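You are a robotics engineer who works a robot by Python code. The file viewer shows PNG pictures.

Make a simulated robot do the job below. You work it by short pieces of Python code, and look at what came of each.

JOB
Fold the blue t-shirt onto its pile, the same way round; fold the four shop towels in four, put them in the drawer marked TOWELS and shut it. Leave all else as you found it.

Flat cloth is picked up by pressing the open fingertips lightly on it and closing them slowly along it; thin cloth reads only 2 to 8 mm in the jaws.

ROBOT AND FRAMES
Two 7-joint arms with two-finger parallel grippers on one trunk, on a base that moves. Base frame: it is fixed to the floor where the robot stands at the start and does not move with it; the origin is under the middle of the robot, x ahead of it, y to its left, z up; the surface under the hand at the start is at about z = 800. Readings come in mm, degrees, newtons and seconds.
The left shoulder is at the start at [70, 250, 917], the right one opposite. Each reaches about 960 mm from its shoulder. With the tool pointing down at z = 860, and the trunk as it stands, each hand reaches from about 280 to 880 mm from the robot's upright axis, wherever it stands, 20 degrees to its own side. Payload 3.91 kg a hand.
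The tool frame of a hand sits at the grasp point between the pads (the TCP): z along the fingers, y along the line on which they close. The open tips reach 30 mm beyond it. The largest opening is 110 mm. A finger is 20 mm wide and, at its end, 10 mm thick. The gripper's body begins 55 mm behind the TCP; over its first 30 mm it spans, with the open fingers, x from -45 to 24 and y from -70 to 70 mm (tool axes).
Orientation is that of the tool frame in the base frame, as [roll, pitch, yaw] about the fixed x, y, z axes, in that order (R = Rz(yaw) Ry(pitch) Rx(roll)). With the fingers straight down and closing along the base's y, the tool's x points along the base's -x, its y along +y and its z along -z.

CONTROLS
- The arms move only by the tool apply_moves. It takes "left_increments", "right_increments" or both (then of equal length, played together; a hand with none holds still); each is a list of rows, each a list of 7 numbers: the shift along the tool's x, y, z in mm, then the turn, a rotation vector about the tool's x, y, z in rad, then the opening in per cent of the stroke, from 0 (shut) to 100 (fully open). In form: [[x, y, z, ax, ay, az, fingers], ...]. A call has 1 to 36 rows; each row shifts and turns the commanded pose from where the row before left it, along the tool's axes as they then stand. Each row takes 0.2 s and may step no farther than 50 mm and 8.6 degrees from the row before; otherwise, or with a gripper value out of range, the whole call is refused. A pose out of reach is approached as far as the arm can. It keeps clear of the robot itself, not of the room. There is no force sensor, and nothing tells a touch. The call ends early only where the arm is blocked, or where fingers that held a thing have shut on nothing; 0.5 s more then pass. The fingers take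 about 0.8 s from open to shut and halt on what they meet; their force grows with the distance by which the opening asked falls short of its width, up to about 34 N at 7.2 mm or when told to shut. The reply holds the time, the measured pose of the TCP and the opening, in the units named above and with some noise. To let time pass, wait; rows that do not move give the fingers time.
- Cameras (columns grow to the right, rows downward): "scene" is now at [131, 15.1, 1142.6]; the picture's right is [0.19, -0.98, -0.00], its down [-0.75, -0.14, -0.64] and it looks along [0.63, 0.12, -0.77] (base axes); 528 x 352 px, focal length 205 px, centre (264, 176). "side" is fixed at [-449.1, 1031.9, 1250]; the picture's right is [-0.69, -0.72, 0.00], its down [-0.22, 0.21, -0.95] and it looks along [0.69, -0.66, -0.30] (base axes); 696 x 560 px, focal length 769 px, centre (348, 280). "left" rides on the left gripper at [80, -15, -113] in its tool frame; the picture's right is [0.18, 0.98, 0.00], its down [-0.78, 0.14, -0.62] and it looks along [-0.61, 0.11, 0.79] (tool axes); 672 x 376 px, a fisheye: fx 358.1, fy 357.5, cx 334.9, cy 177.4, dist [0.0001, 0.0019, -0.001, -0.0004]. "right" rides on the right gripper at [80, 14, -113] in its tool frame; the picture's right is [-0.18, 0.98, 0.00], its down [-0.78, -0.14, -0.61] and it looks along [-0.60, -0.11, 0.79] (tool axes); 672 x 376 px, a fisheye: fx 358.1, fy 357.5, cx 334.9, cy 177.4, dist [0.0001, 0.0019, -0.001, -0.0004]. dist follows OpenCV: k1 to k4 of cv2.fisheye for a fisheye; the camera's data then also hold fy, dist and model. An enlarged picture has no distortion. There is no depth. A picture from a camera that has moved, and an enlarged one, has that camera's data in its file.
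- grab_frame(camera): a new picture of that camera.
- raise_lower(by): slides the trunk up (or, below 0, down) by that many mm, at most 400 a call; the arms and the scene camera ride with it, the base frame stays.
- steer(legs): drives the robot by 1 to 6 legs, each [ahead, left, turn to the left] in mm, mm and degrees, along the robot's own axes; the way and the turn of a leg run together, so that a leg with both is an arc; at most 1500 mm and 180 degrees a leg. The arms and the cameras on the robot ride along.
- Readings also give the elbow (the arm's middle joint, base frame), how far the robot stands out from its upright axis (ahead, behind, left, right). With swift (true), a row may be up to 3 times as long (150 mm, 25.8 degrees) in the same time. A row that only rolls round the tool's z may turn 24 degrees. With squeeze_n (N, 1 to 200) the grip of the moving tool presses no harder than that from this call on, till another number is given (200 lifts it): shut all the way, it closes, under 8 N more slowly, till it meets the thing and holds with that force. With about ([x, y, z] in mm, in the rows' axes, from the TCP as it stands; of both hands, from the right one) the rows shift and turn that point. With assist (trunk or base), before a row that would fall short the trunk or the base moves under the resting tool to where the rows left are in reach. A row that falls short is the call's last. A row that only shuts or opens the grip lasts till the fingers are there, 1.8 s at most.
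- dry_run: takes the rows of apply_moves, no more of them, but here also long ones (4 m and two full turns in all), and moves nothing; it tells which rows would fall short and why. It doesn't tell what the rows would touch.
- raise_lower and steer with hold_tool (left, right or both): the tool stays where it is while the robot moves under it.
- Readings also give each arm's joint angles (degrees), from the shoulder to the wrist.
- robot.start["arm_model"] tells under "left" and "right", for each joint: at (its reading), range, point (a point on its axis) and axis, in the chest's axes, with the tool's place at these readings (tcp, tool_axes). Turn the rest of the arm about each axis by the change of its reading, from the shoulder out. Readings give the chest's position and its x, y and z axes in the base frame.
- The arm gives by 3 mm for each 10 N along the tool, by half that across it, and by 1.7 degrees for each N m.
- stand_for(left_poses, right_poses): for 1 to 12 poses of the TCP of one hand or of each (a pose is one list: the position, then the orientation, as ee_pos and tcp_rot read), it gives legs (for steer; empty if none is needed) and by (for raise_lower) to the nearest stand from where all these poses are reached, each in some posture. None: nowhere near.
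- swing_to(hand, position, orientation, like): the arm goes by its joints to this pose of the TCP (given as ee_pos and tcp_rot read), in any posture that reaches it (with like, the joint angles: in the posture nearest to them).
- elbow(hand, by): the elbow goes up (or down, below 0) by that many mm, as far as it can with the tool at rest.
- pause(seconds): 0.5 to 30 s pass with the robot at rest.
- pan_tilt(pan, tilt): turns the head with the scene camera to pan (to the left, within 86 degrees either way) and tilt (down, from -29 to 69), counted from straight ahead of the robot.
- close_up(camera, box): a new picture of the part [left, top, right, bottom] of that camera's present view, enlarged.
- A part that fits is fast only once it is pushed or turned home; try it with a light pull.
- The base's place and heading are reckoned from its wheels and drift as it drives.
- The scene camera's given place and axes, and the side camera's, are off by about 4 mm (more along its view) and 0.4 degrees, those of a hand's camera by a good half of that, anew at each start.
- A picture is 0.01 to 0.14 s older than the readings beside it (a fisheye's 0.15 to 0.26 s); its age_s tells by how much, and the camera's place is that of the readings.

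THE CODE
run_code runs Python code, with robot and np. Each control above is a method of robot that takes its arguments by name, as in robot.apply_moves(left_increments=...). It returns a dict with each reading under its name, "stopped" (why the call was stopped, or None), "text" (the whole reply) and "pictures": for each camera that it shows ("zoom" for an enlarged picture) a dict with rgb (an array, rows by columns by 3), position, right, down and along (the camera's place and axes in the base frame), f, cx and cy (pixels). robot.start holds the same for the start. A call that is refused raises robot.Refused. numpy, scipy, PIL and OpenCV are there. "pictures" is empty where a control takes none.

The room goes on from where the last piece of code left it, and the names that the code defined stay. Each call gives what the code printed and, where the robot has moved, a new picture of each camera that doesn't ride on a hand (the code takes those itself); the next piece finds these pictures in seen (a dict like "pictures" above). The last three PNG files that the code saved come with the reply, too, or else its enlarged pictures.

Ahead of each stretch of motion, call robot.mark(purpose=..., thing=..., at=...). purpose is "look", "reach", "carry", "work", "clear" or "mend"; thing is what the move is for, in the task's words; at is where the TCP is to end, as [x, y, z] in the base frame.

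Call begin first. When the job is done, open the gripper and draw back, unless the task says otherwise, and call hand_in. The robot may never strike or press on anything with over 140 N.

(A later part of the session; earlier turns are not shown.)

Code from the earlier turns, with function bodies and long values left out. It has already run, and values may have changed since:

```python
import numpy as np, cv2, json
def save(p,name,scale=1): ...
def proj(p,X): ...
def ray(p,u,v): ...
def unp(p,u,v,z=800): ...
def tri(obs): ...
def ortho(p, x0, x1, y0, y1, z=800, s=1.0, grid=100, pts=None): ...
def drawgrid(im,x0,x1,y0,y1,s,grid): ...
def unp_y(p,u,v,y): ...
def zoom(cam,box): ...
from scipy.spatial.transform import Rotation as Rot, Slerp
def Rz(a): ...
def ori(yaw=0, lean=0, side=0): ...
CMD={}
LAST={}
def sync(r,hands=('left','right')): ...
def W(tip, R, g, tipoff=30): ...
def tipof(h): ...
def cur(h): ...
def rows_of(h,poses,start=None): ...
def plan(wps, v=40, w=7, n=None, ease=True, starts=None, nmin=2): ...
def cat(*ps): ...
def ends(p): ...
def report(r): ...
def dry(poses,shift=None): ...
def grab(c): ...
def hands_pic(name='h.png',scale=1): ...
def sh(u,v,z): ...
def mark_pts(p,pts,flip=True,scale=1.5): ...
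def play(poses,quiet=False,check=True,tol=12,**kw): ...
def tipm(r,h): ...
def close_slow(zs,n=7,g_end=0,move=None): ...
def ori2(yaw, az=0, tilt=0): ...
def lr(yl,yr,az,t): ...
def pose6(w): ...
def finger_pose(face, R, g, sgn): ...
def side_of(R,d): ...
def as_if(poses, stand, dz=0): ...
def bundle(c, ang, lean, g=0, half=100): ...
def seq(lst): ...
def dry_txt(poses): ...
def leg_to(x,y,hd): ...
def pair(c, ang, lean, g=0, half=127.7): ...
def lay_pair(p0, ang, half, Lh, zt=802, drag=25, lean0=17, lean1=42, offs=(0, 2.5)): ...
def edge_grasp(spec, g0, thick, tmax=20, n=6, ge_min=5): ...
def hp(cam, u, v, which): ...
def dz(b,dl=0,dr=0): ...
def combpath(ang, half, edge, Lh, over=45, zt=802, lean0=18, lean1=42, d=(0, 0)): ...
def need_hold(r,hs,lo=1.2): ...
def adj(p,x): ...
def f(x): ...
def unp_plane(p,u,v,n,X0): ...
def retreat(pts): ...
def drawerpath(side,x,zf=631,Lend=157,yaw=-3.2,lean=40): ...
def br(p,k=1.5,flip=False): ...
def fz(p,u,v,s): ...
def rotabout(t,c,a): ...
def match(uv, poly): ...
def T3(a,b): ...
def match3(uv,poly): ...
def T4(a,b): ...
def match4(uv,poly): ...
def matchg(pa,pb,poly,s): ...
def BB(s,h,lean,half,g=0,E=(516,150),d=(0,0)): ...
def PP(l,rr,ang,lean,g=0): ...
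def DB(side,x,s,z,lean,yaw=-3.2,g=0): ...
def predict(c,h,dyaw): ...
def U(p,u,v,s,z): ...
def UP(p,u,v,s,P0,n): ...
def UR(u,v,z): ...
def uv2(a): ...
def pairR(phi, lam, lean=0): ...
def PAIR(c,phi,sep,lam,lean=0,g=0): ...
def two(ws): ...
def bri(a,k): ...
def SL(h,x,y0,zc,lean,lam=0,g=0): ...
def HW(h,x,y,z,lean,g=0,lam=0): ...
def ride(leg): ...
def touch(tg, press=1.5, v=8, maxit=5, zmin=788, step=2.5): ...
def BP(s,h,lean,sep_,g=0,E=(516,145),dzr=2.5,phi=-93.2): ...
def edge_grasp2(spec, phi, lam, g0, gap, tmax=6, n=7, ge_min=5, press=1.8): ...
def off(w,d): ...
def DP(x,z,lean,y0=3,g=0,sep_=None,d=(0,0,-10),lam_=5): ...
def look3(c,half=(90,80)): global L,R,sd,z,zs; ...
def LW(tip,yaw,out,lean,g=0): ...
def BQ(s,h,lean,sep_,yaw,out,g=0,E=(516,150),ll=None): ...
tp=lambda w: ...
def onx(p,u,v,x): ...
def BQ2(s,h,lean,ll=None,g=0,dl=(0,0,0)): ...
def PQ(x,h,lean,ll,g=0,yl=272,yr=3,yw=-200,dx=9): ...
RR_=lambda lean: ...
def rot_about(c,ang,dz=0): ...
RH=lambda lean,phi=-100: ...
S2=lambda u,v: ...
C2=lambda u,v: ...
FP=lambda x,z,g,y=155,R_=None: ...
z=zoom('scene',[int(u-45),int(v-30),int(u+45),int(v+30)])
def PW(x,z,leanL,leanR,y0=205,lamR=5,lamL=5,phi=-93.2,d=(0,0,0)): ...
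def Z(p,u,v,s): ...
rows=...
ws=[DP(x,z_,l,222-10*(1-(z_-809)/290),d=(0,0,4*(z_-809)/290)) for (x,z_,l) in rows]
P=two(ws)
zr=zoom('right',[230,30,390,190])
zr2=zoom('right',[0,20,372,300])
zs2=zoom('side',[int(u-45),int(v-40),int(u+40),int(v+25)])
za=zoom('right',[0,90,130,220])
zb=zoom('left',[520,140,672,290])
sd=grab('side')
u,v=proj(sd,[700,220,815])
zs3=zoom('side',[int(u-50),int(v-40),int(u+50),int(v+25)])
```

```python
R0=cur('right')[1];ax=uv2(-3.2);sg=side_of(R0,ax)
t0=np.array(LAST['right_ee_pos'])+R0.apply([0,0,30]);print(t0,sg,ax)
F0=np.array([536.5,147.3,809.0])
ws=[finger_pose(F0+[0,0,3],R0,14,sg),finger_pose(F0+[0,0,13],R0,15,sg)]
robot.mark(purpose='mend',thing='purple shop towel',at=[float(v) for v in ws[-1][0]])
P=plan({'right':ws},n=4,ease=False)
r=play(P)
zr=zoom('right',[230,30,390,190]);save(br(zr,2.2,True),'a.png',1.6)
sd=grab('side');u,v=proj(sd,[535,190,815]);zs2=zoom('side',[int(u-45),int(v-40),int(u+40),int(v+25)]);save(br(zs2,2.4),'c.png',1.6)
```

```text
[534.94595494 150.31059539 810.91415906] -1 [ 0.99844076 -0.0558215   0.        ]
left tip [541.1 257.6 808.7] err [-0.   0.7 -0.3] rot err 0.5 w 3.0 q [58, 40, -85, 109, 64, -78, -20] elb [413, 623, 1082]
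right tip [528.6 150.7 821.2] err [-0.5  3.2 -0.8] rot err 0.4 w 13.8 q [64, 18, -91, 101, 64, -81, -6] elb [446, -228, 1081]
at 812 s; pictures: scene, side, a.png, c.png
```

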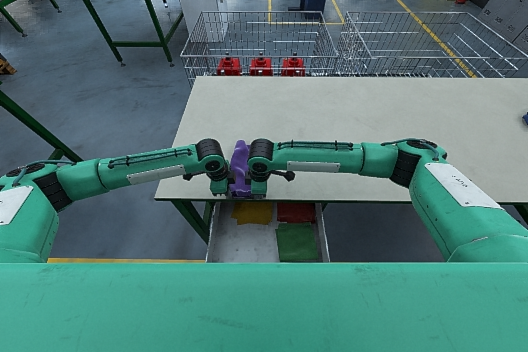

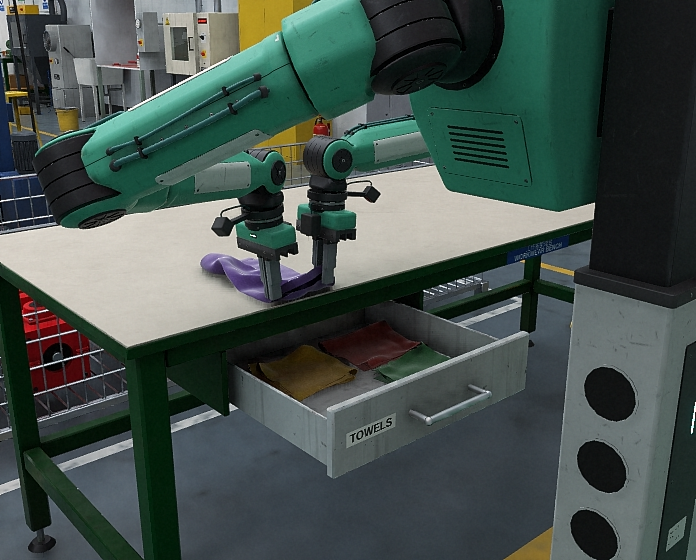

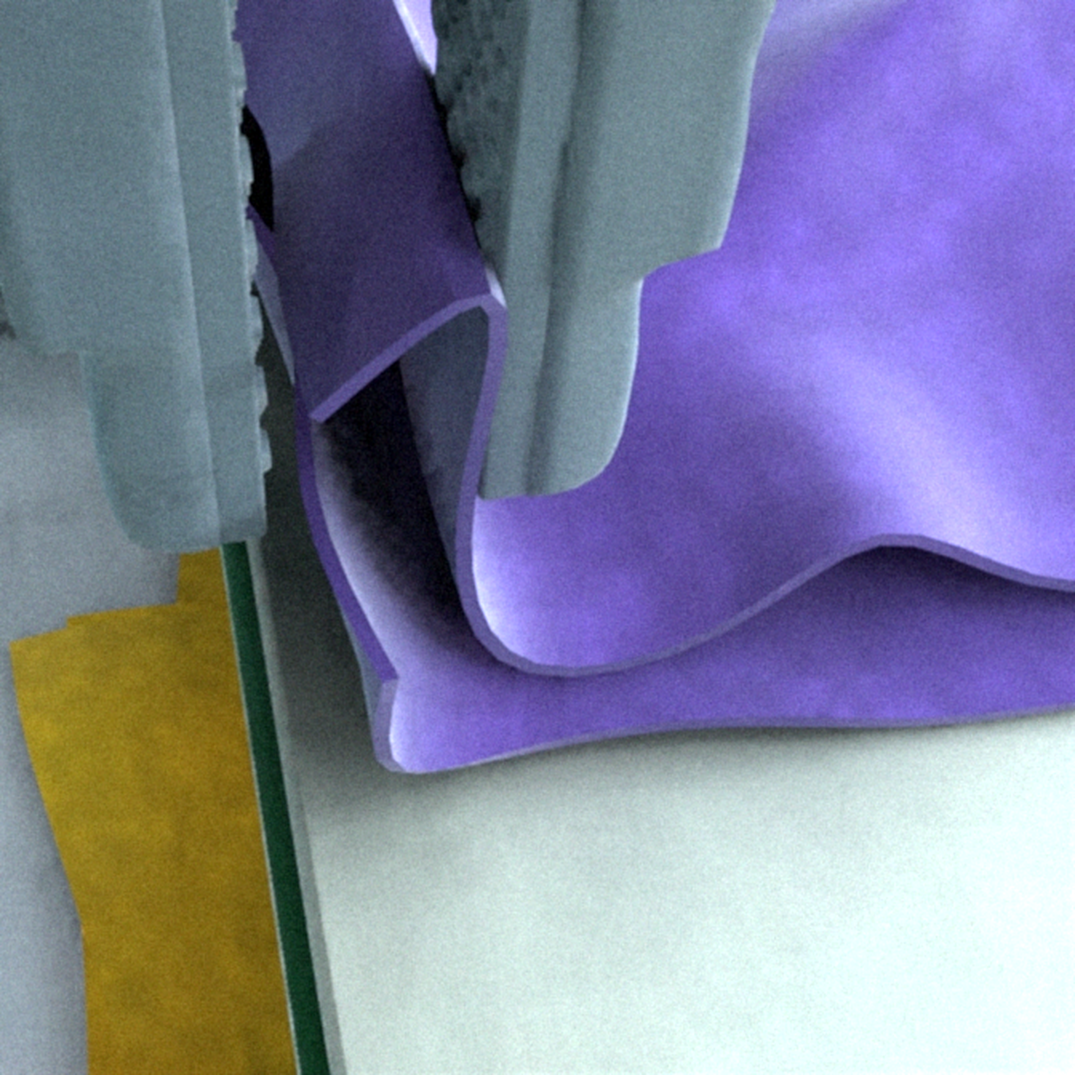

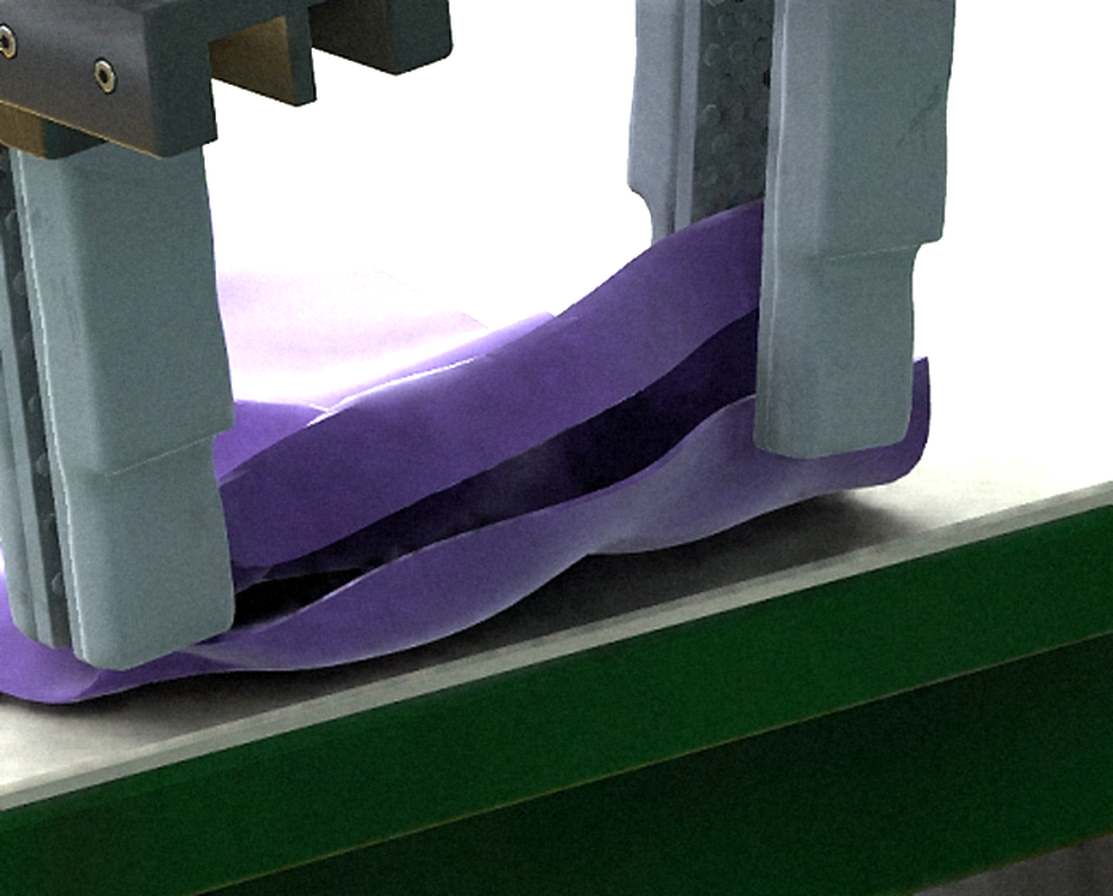

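```python
ws=[finger_pose(F0+[0,0,14],R0,27,sg)]
robot.mark(purpose='mend',thing='purple shop towel',at=[float(v) for v in ws[-1][0]])
P=plan({'right':ws},n=3,ease=False)
r=play(P)
zr=zoom('right',[230,30,410,190]);save(br(zr,2.2,True),'a.png',1.6)
sd=grab('side');u,v=proj(sd,[535,190,815]);zs2=zoom('side',[int(u-45),int(v-40),int(u+40),int(v+25)]);save(br(zs2,2.4),'c.png',1.6)
```

```text
left tip [541.1 257.6 808.7] err [-0.   0.7 -0.3] rot err 0.5 w 3.0 q [58, 40, -85, 109, 64, -78, -20] elb [413, 623, 1082]
right tip [522.7 150.8 822.1] err [-0.3  2.8 -0.9] rot err 0.1 w 26.7 q [64, 19, -91, 102, 64, -81, -5] elb [445, -230, 1080]
at 812 s; pictures: scene, side, a.png, c.png
```

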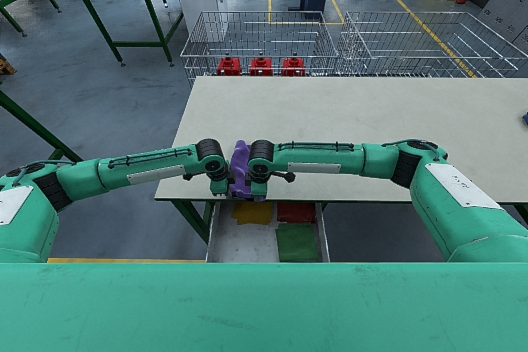

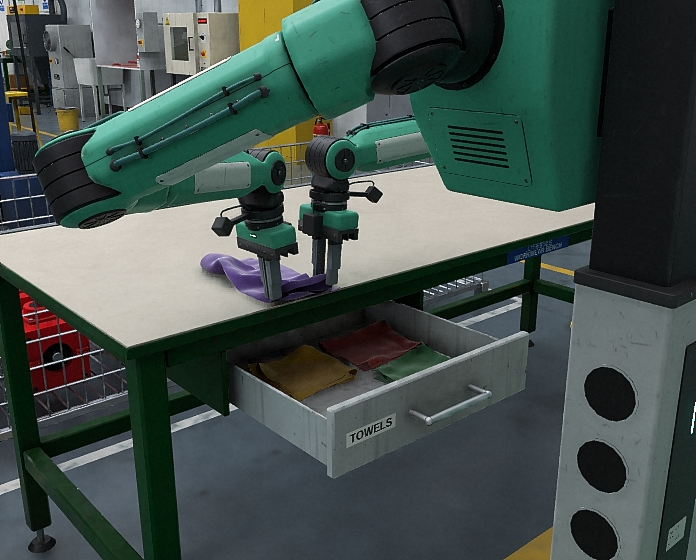

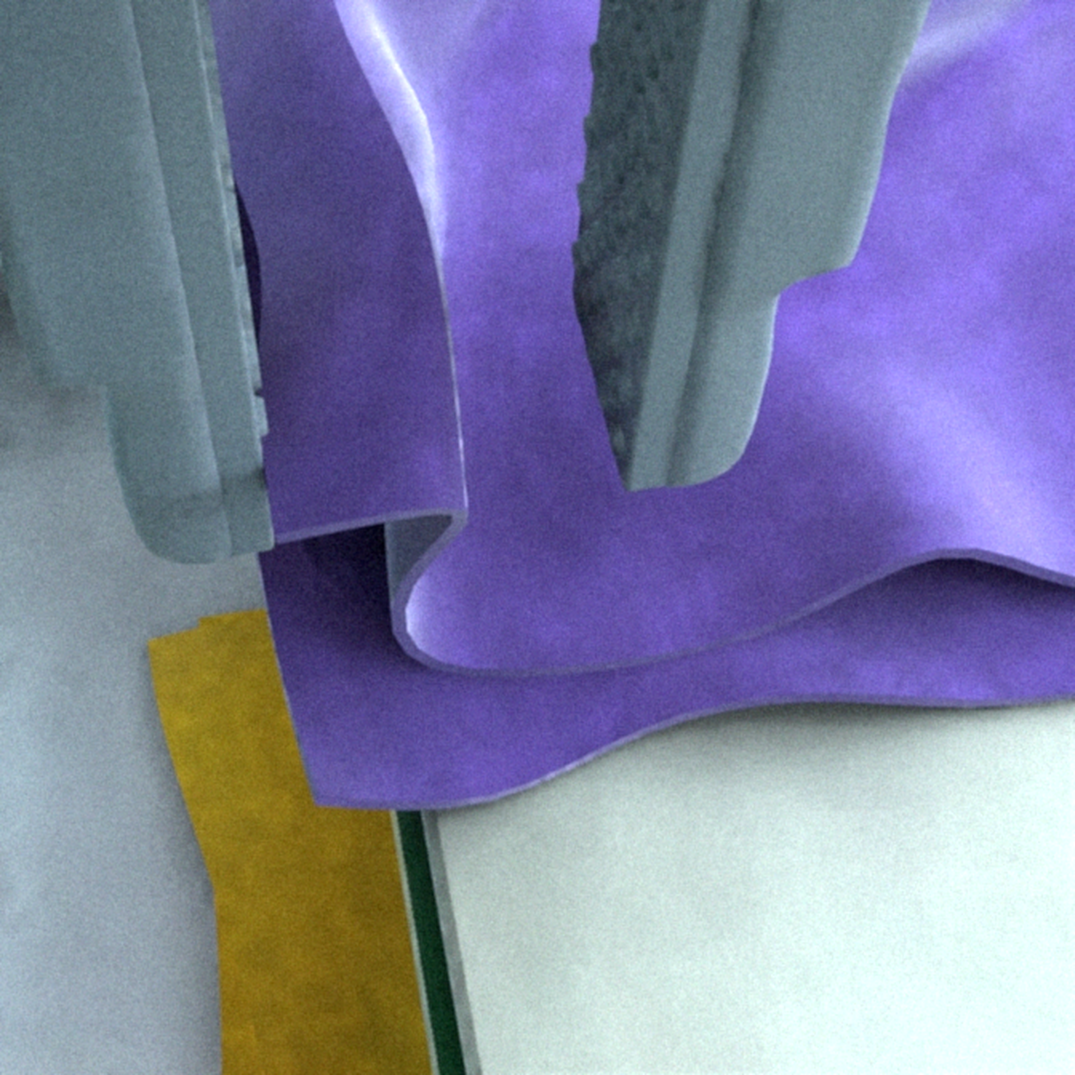

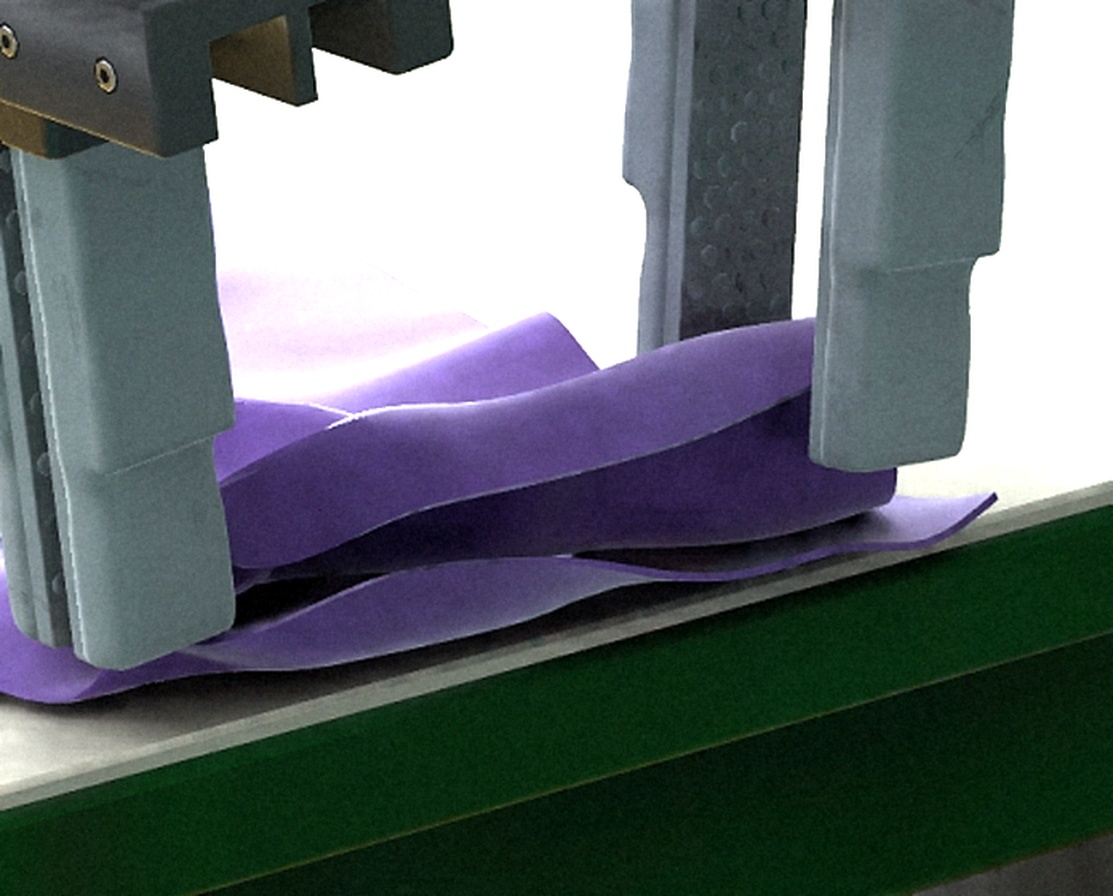

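```python
ws=[finger_pose(F0+[0,0,7],R0,22,sg),finger_pose(F0+[0,0,5],R0,12,sg),finger_pose(F0+[0,0,5],R0,4,sg)]
ws[-1]=(ws[-1][0],ws[-1][1],0)
robot.mark(purpose='mend',thing='purple shop towel',at=[float(v) for v in ws[-1][0]])
P=plan({'right':ws},n=5,ease=False);P['right']+=[P['right'][-1]]
r=play(P)
zr=zoom('right',[230,30,410,190]);save(br(zr,2.2,True),'a.png',1.6)
sd=grab('side');u,v=proj(sd,[535,190,815]);zs2=zoom('side',[int(u-45),int(v-40),int(u+40),int(v+25)]);save(br(zs2,2.4),'c.png',1.6)
```

```text
left tip [541.1 257.6 808.7] err [-0.   0.7 -0.3] rot err 0.5 w 3.0 q [58, 40, -85, 109, 64, -78, -20] elb [413, 623, 1082]
right tip [533.8 150.1 813.2] err [-0.6  2.8 -0.8] rot err 0.3 w 2.4 q [64, 18, -91, 99, 64, -80, -7] elb [445, -227, 1077]
at 814 s; pictures: scene, side, a.png, c.png
```

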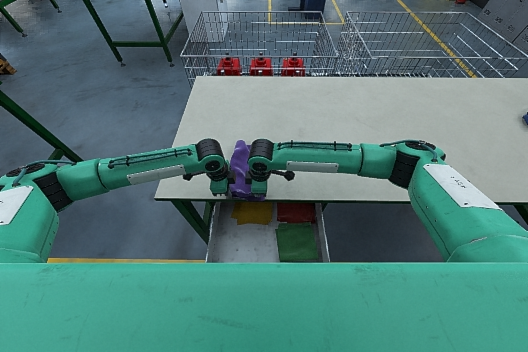

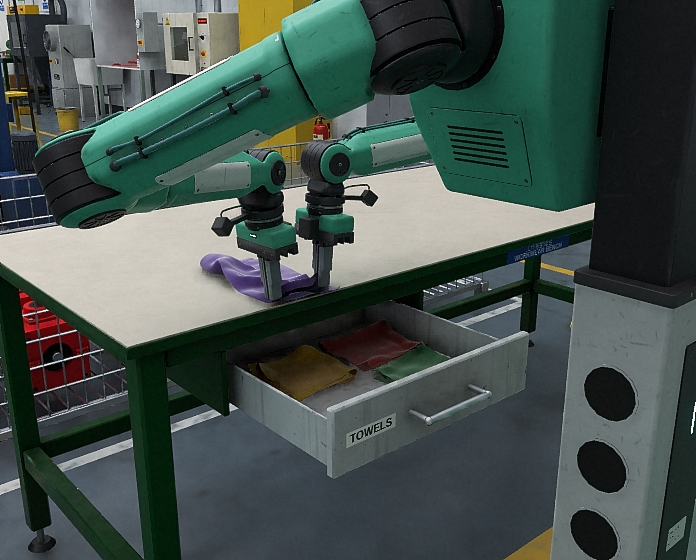

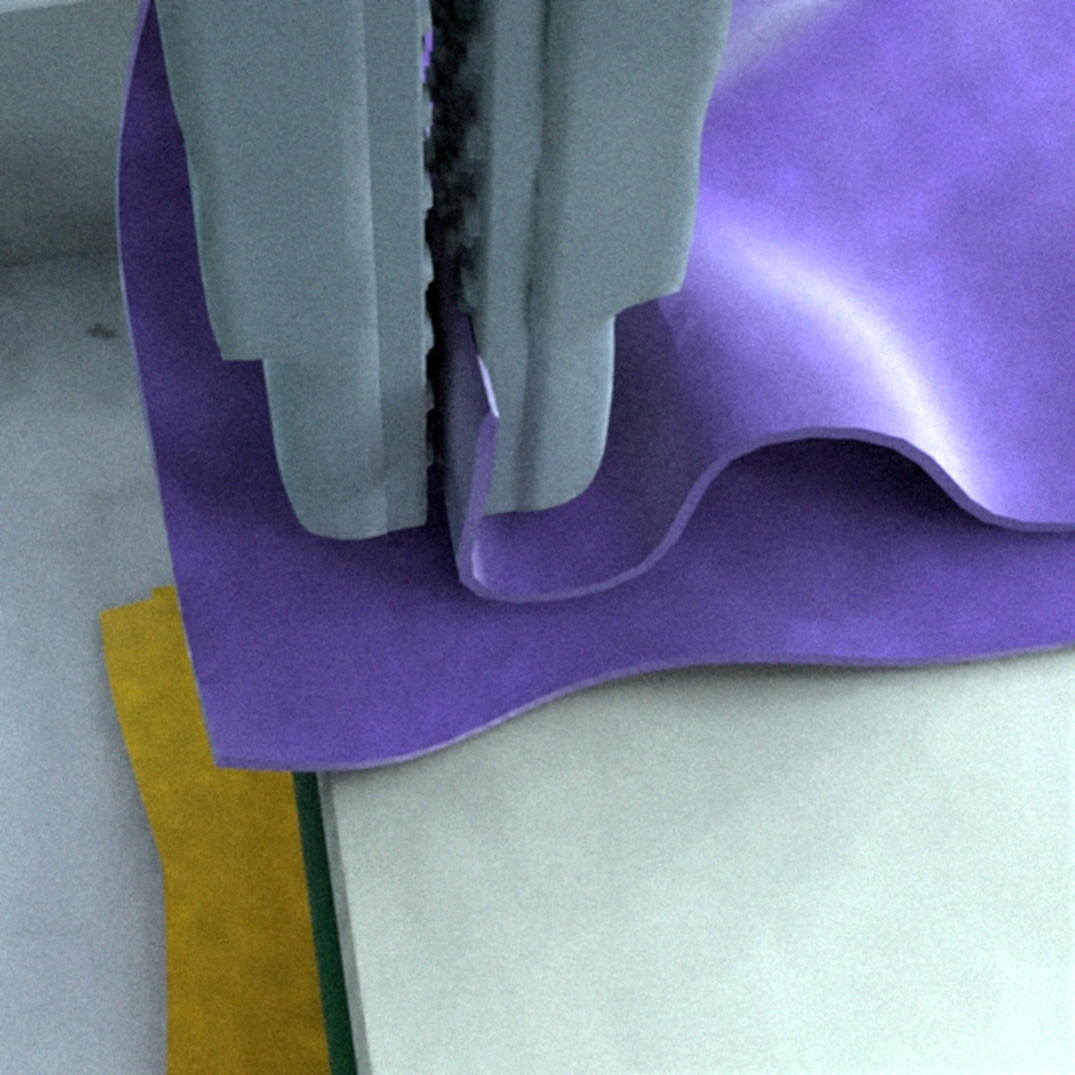

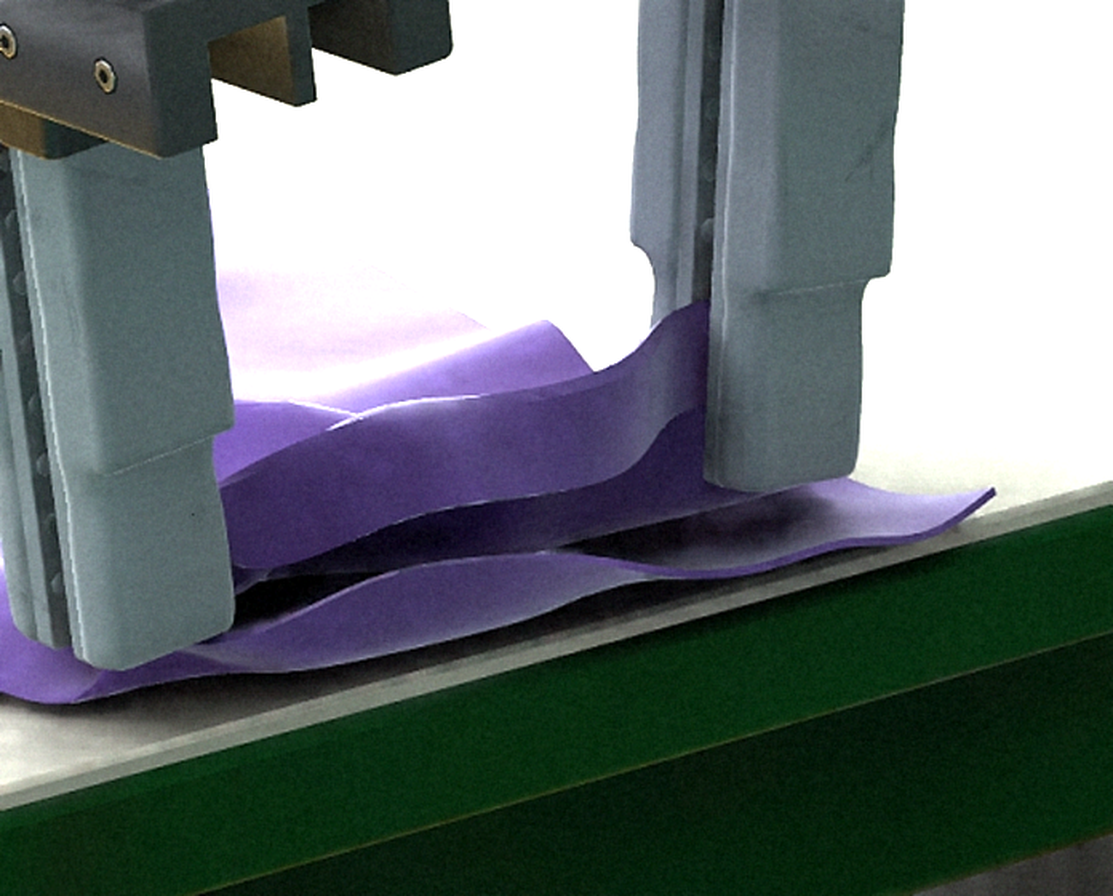

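```python
for nm,px,zz in [('L hem',(175,585),804),('L hem',(150,420),804),('L hem',(130,280),806),('L corner',(218,766),812),('edge top',(330,780),801),('edge top',(372,1070),801),('L open edge',(700,665),803),('L open edge',(1060,650),802),('T edge',(540,600),806),('T edge',(1030,528),805)]:
    print(nm,U(zr,px[0],px[1],1.6,zz))
```

```text
L hem [509.7 147.1 804. ]
L hem [509.8 164.  804. ]
L hem [510.2 178.6 806. ]
L corner [510.9 126.7 812. ]
edge top [519.  128.7 801. ]
edge top [517.7 106.8 801. ]
L open edge [549.9 130.1 803. ]
L open edge [579.  124.7 802. ]
T edge [538.4 137.3 806. ]
T edge [580.2 134.3 805. ]
at 814 s; pictures: none, as the robot has not moved
```

```python
RR=lambda lean:pairR(-93.2,3,lean)[1]
def FF(z_,lean,g,x=549.5,y=146.0):
    w=finger_pose([x,y,z_],RR(lean),max(g,2.5),sg);return (w[0],w[1],g)
robot.mark(purpose='mend',thing='purple shop towel',at=[float(v) for v in FF(803,0,44)[0]])
r=play(plan({'right':[FF(811,3,0)]},n=2),quiet=True)
e0=np.array(r['right_ee_pos'])[2]-CMD['right']['p'][2];print('bias',e0)
for zc in (805.5,803.5,801.5,799.5):
    r=play(plan({'right':[FF(zc,3,0)]},n=1),quiet=True)
    e=np.array(r['right_ee_pos'])[2]-CMD['right']['p'][2];print(zc,e)
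    if e-e0>0.8 and zc<805: break
zc_=zc+e-e0;print('contact at',zc_)
zr=zoom('right',[230,30,410,190]);save(br(zr,2.2,True),'a.png',1.6)
```

```text
bias -0.8832483758277476
805.5 1.5167516241722296
803.5 3.216751624172275
contact at 807.6
at 816 s; pictures: scene, side, a.png
```

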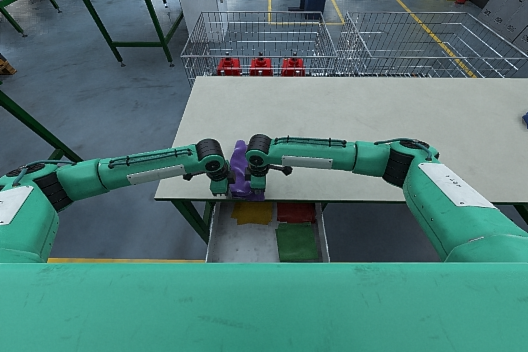

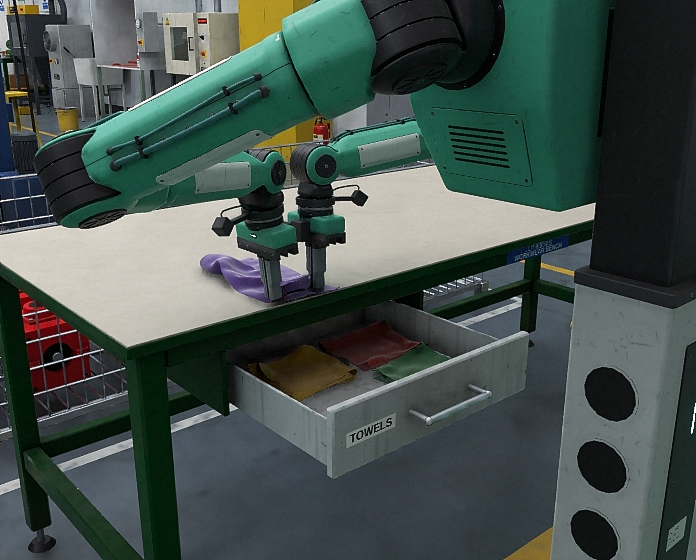

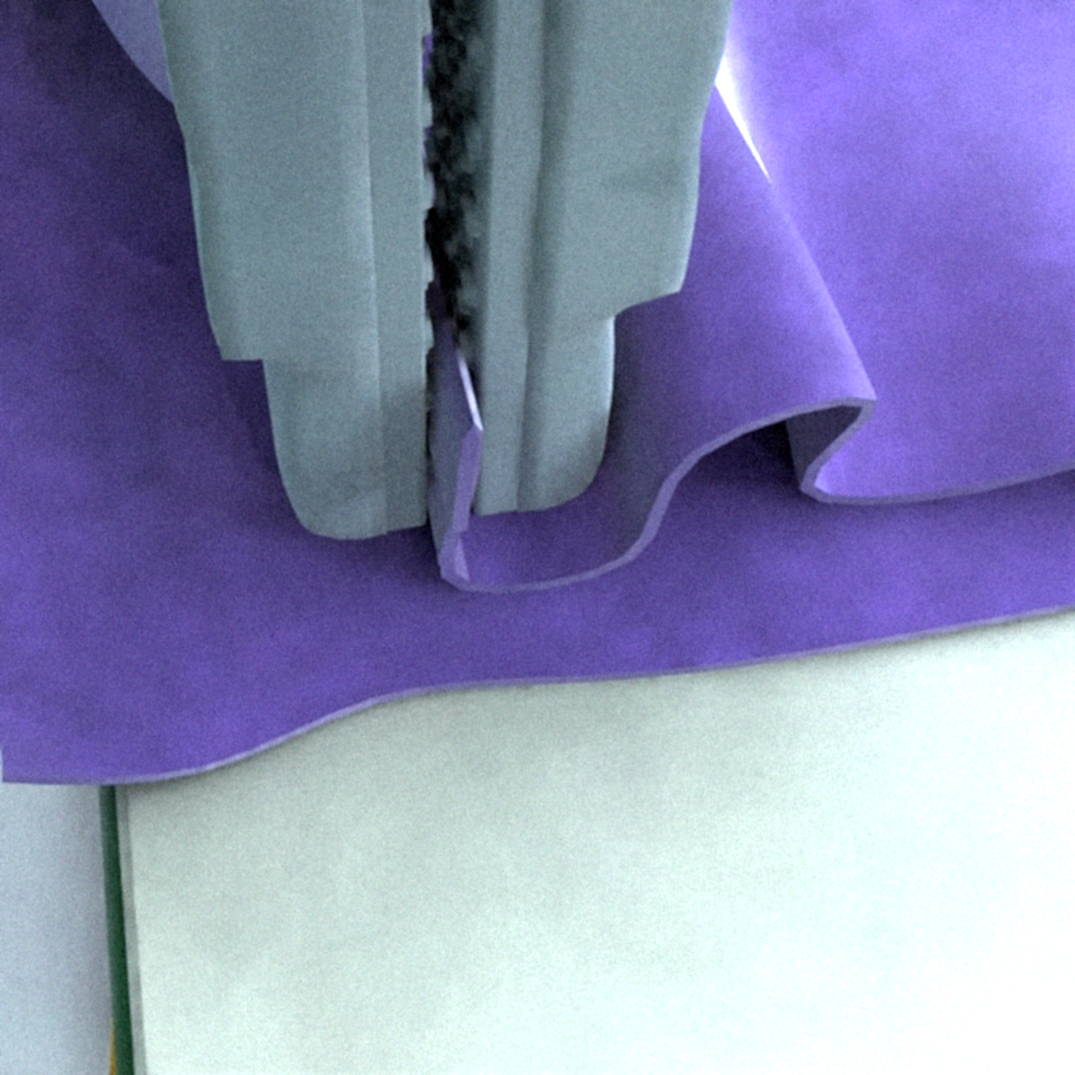

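```python
P=plan({'right':[FF(803.3,3,12),FF(803,1.5,46)]},n=6,ease=False)
r=play(P)
Rm=Rot.from_euler('xyz',r['right_tcp_rot'],degrees=True);t=tipm(r,'right');g=r['right_gripper_width']
print('inner',(t+Rm.apply([0,sg*g/2,0])).round(1),'outer',(t-Rm.apply([0,sg*g/2,0])).round(1))
zr=zoom('right',[230,20,440,190]);save(br(zr,2.2,True),'a.png',1.6)
sd=grab('side');u,v=proj(sd,[535,190,815]);zs2=zoom('side',[int(u-45),int(v-40),int(u+40),int(v+25)]);save(br(zs2,2.4),'c.png',1.6)
```

```text
left tip [541.  257.6 808.9] err [-0.1  0.7 -0.1] rot err 0.5 w 3.0 q [58, 40, -85, 109, 64, -78, -20] elb [413, 623, 1081]
right tip [527.3 151.1 806.6] err [0.4 3.9 3. ] rot err 0.7 w 45.9 q [64, 17, -93, 98, 65, -81, -7] elb [448, -219, 1077]
inner [550.2 149.9 806.3] outer [504.3 152.4 807. ]
at 817 s; pictures: scene, side, a.png, c.png
```

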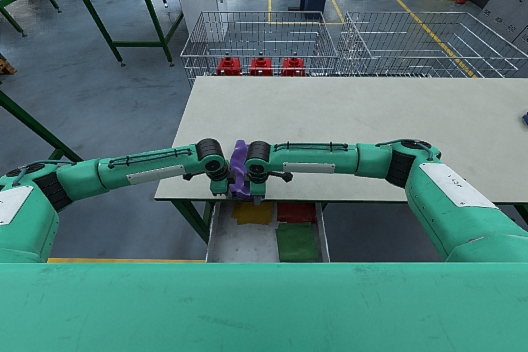

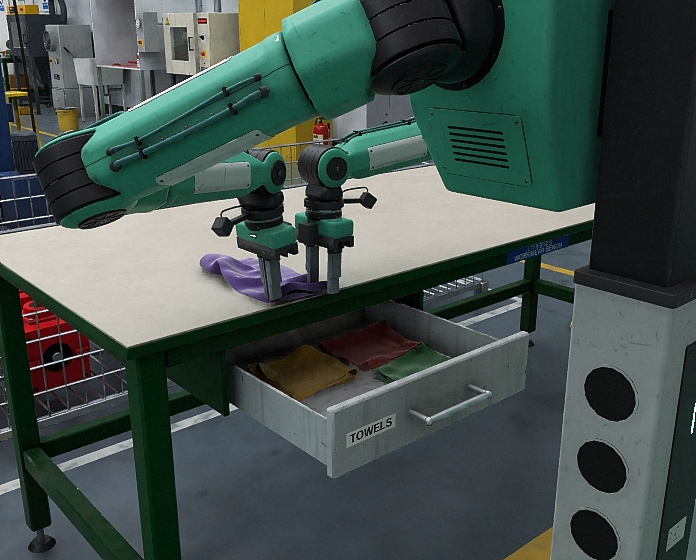

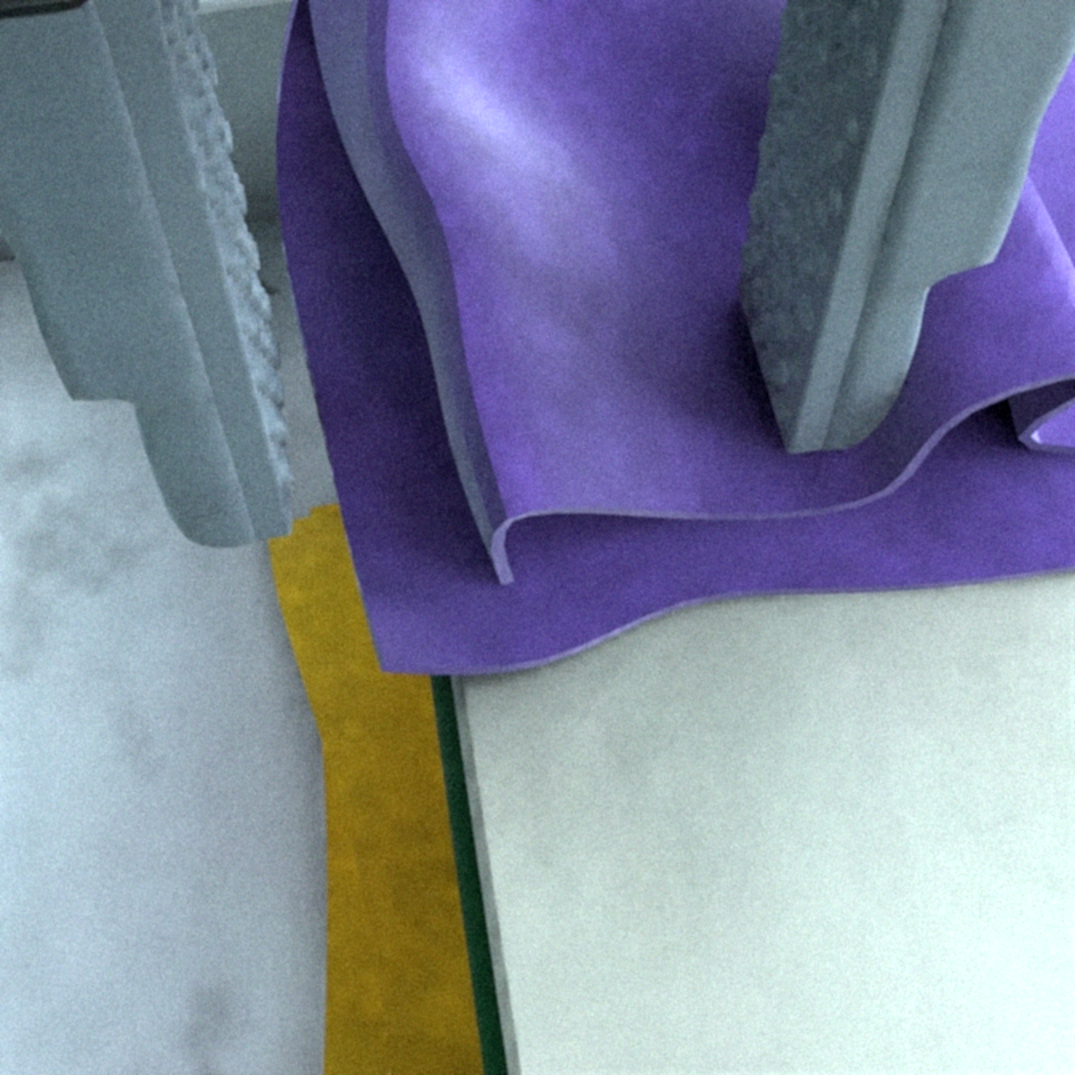

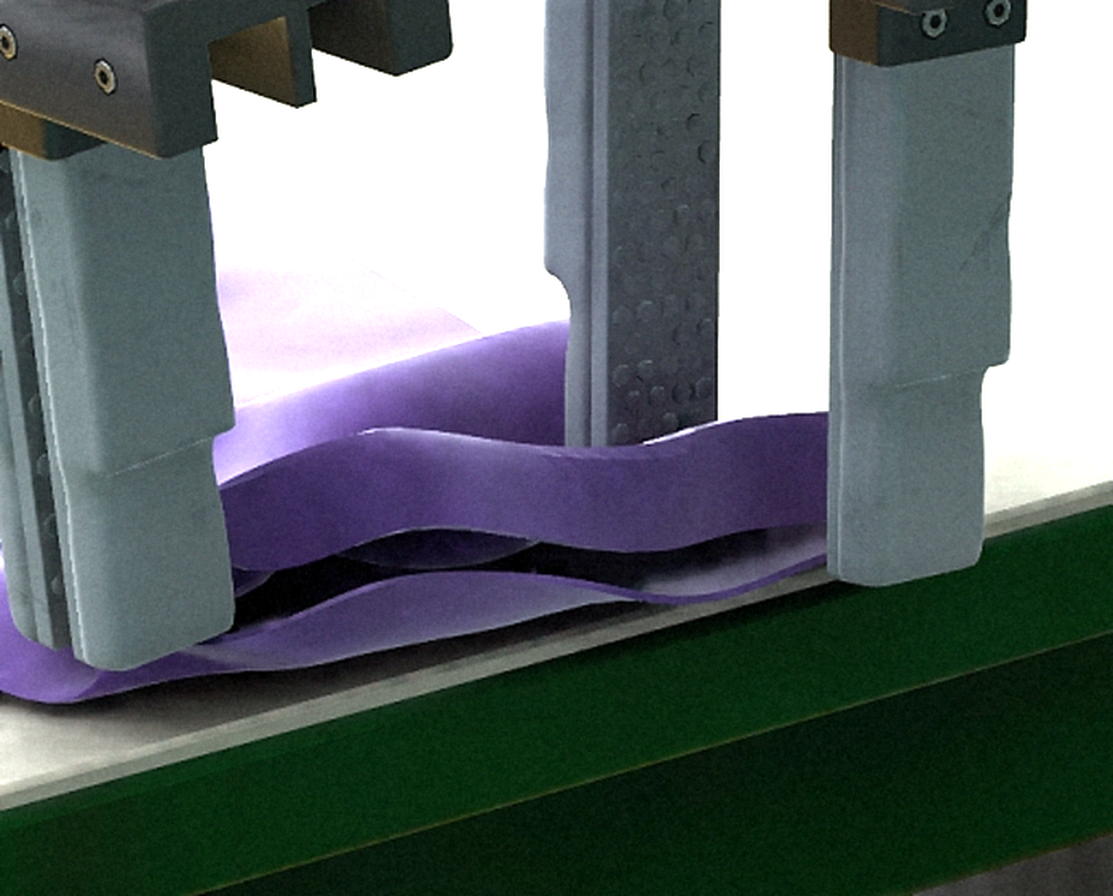

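```python
seq=[(46,2.5),(44,4.5),(39,4.5),(34.5,2.2),(31,1.5),(26,1.3),(20,1.0),(14,.7),(8,.3)]
ws=[FF(804,-np.degrees(np.arcsin(gp/g)),g) for g,gp in seq]
w=FF(804.5,-2,4);ws+=[(w[0],w[1],0)]*2
robot.mark(purpose='mend',thing='purple shop towel',at=[float(v) for v in ws[-1][0]])
r=play({'right':ws})
zr=zoom('right',[230,30,410,190]);save(br(zr,2.2,True),'a.png',1.6)
sd=grab('side');u,v=proj(sd,[535,190,815]);zs2=zoom('side',[int(u-45),int(v-40),int(u+40),int(v+25)]);save(br(zs2,2.4),'c.png',1.6)
```

```text
left tip [541.  257.7 808.9] err [-0.1  0.8 -0.1] rot err 0.5 w 3.0 q [58, 40, -85, 109, 64, -78, -20] elb [413, 623, 1081]
right tip [545.8 149.7 806.1] err [-1.8  3.6  1.6] rot err 0.2 w 3.5 q [64, 17, -93, 97, 62, -80, -7] elb [449, -218, 1080]
at 820 s; pictures: scene, side, a.png, c.png
```

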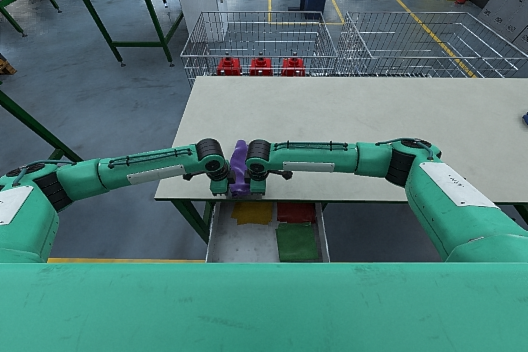

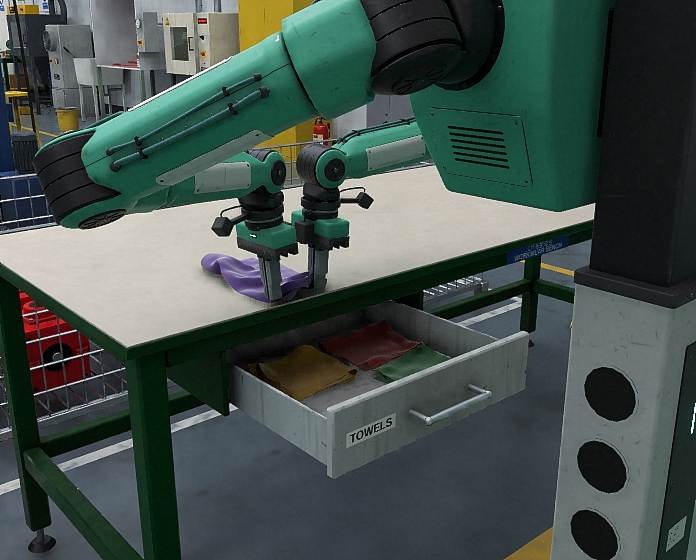

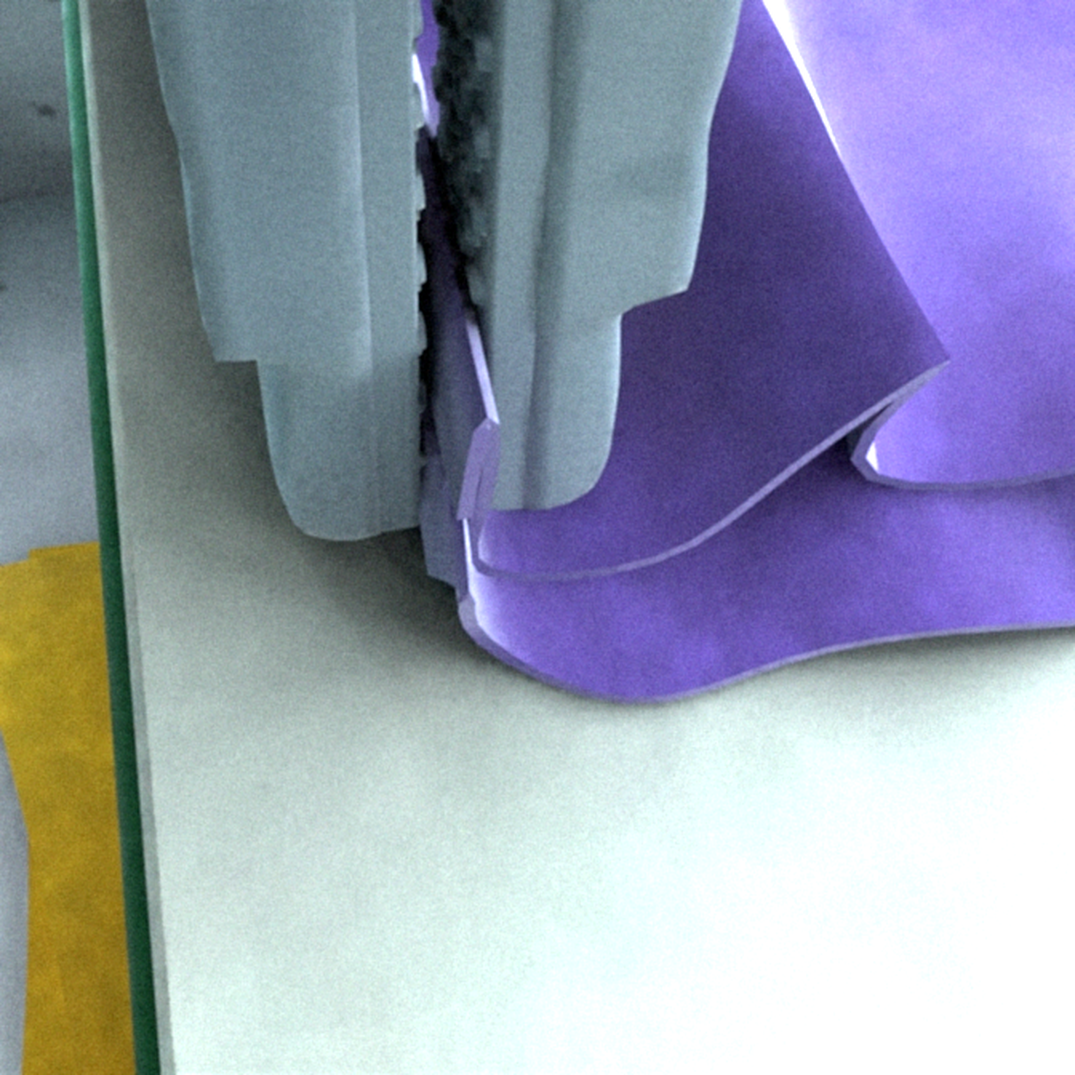

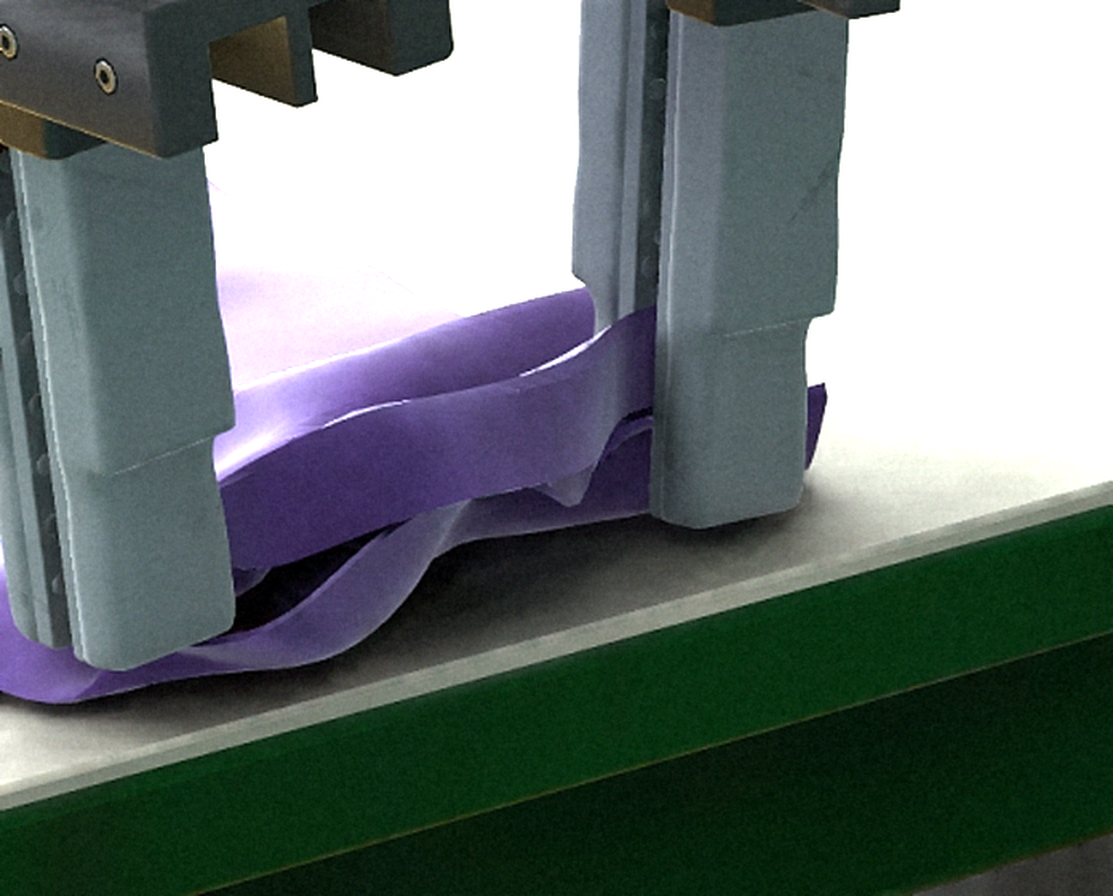

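```python
zr2=zoom('right',[0,20,372,300]);save(br(zr2,1.8,True),'b.png',1.6)
zr3=zoom('right',[305,65,365,125]);save(br(zr3,3,True),'a.png',1.6)
sd=grab('side');u,v=proj(sd,[545,160,815]);zs2=zoom('side',[int(u-25),int(v-20),int(u+15),int(v+12)]);save(br(zs2,3.2),'c.png',1.5)
```

```text
at 820 s; pictures: b.png, a.png, c.png
```

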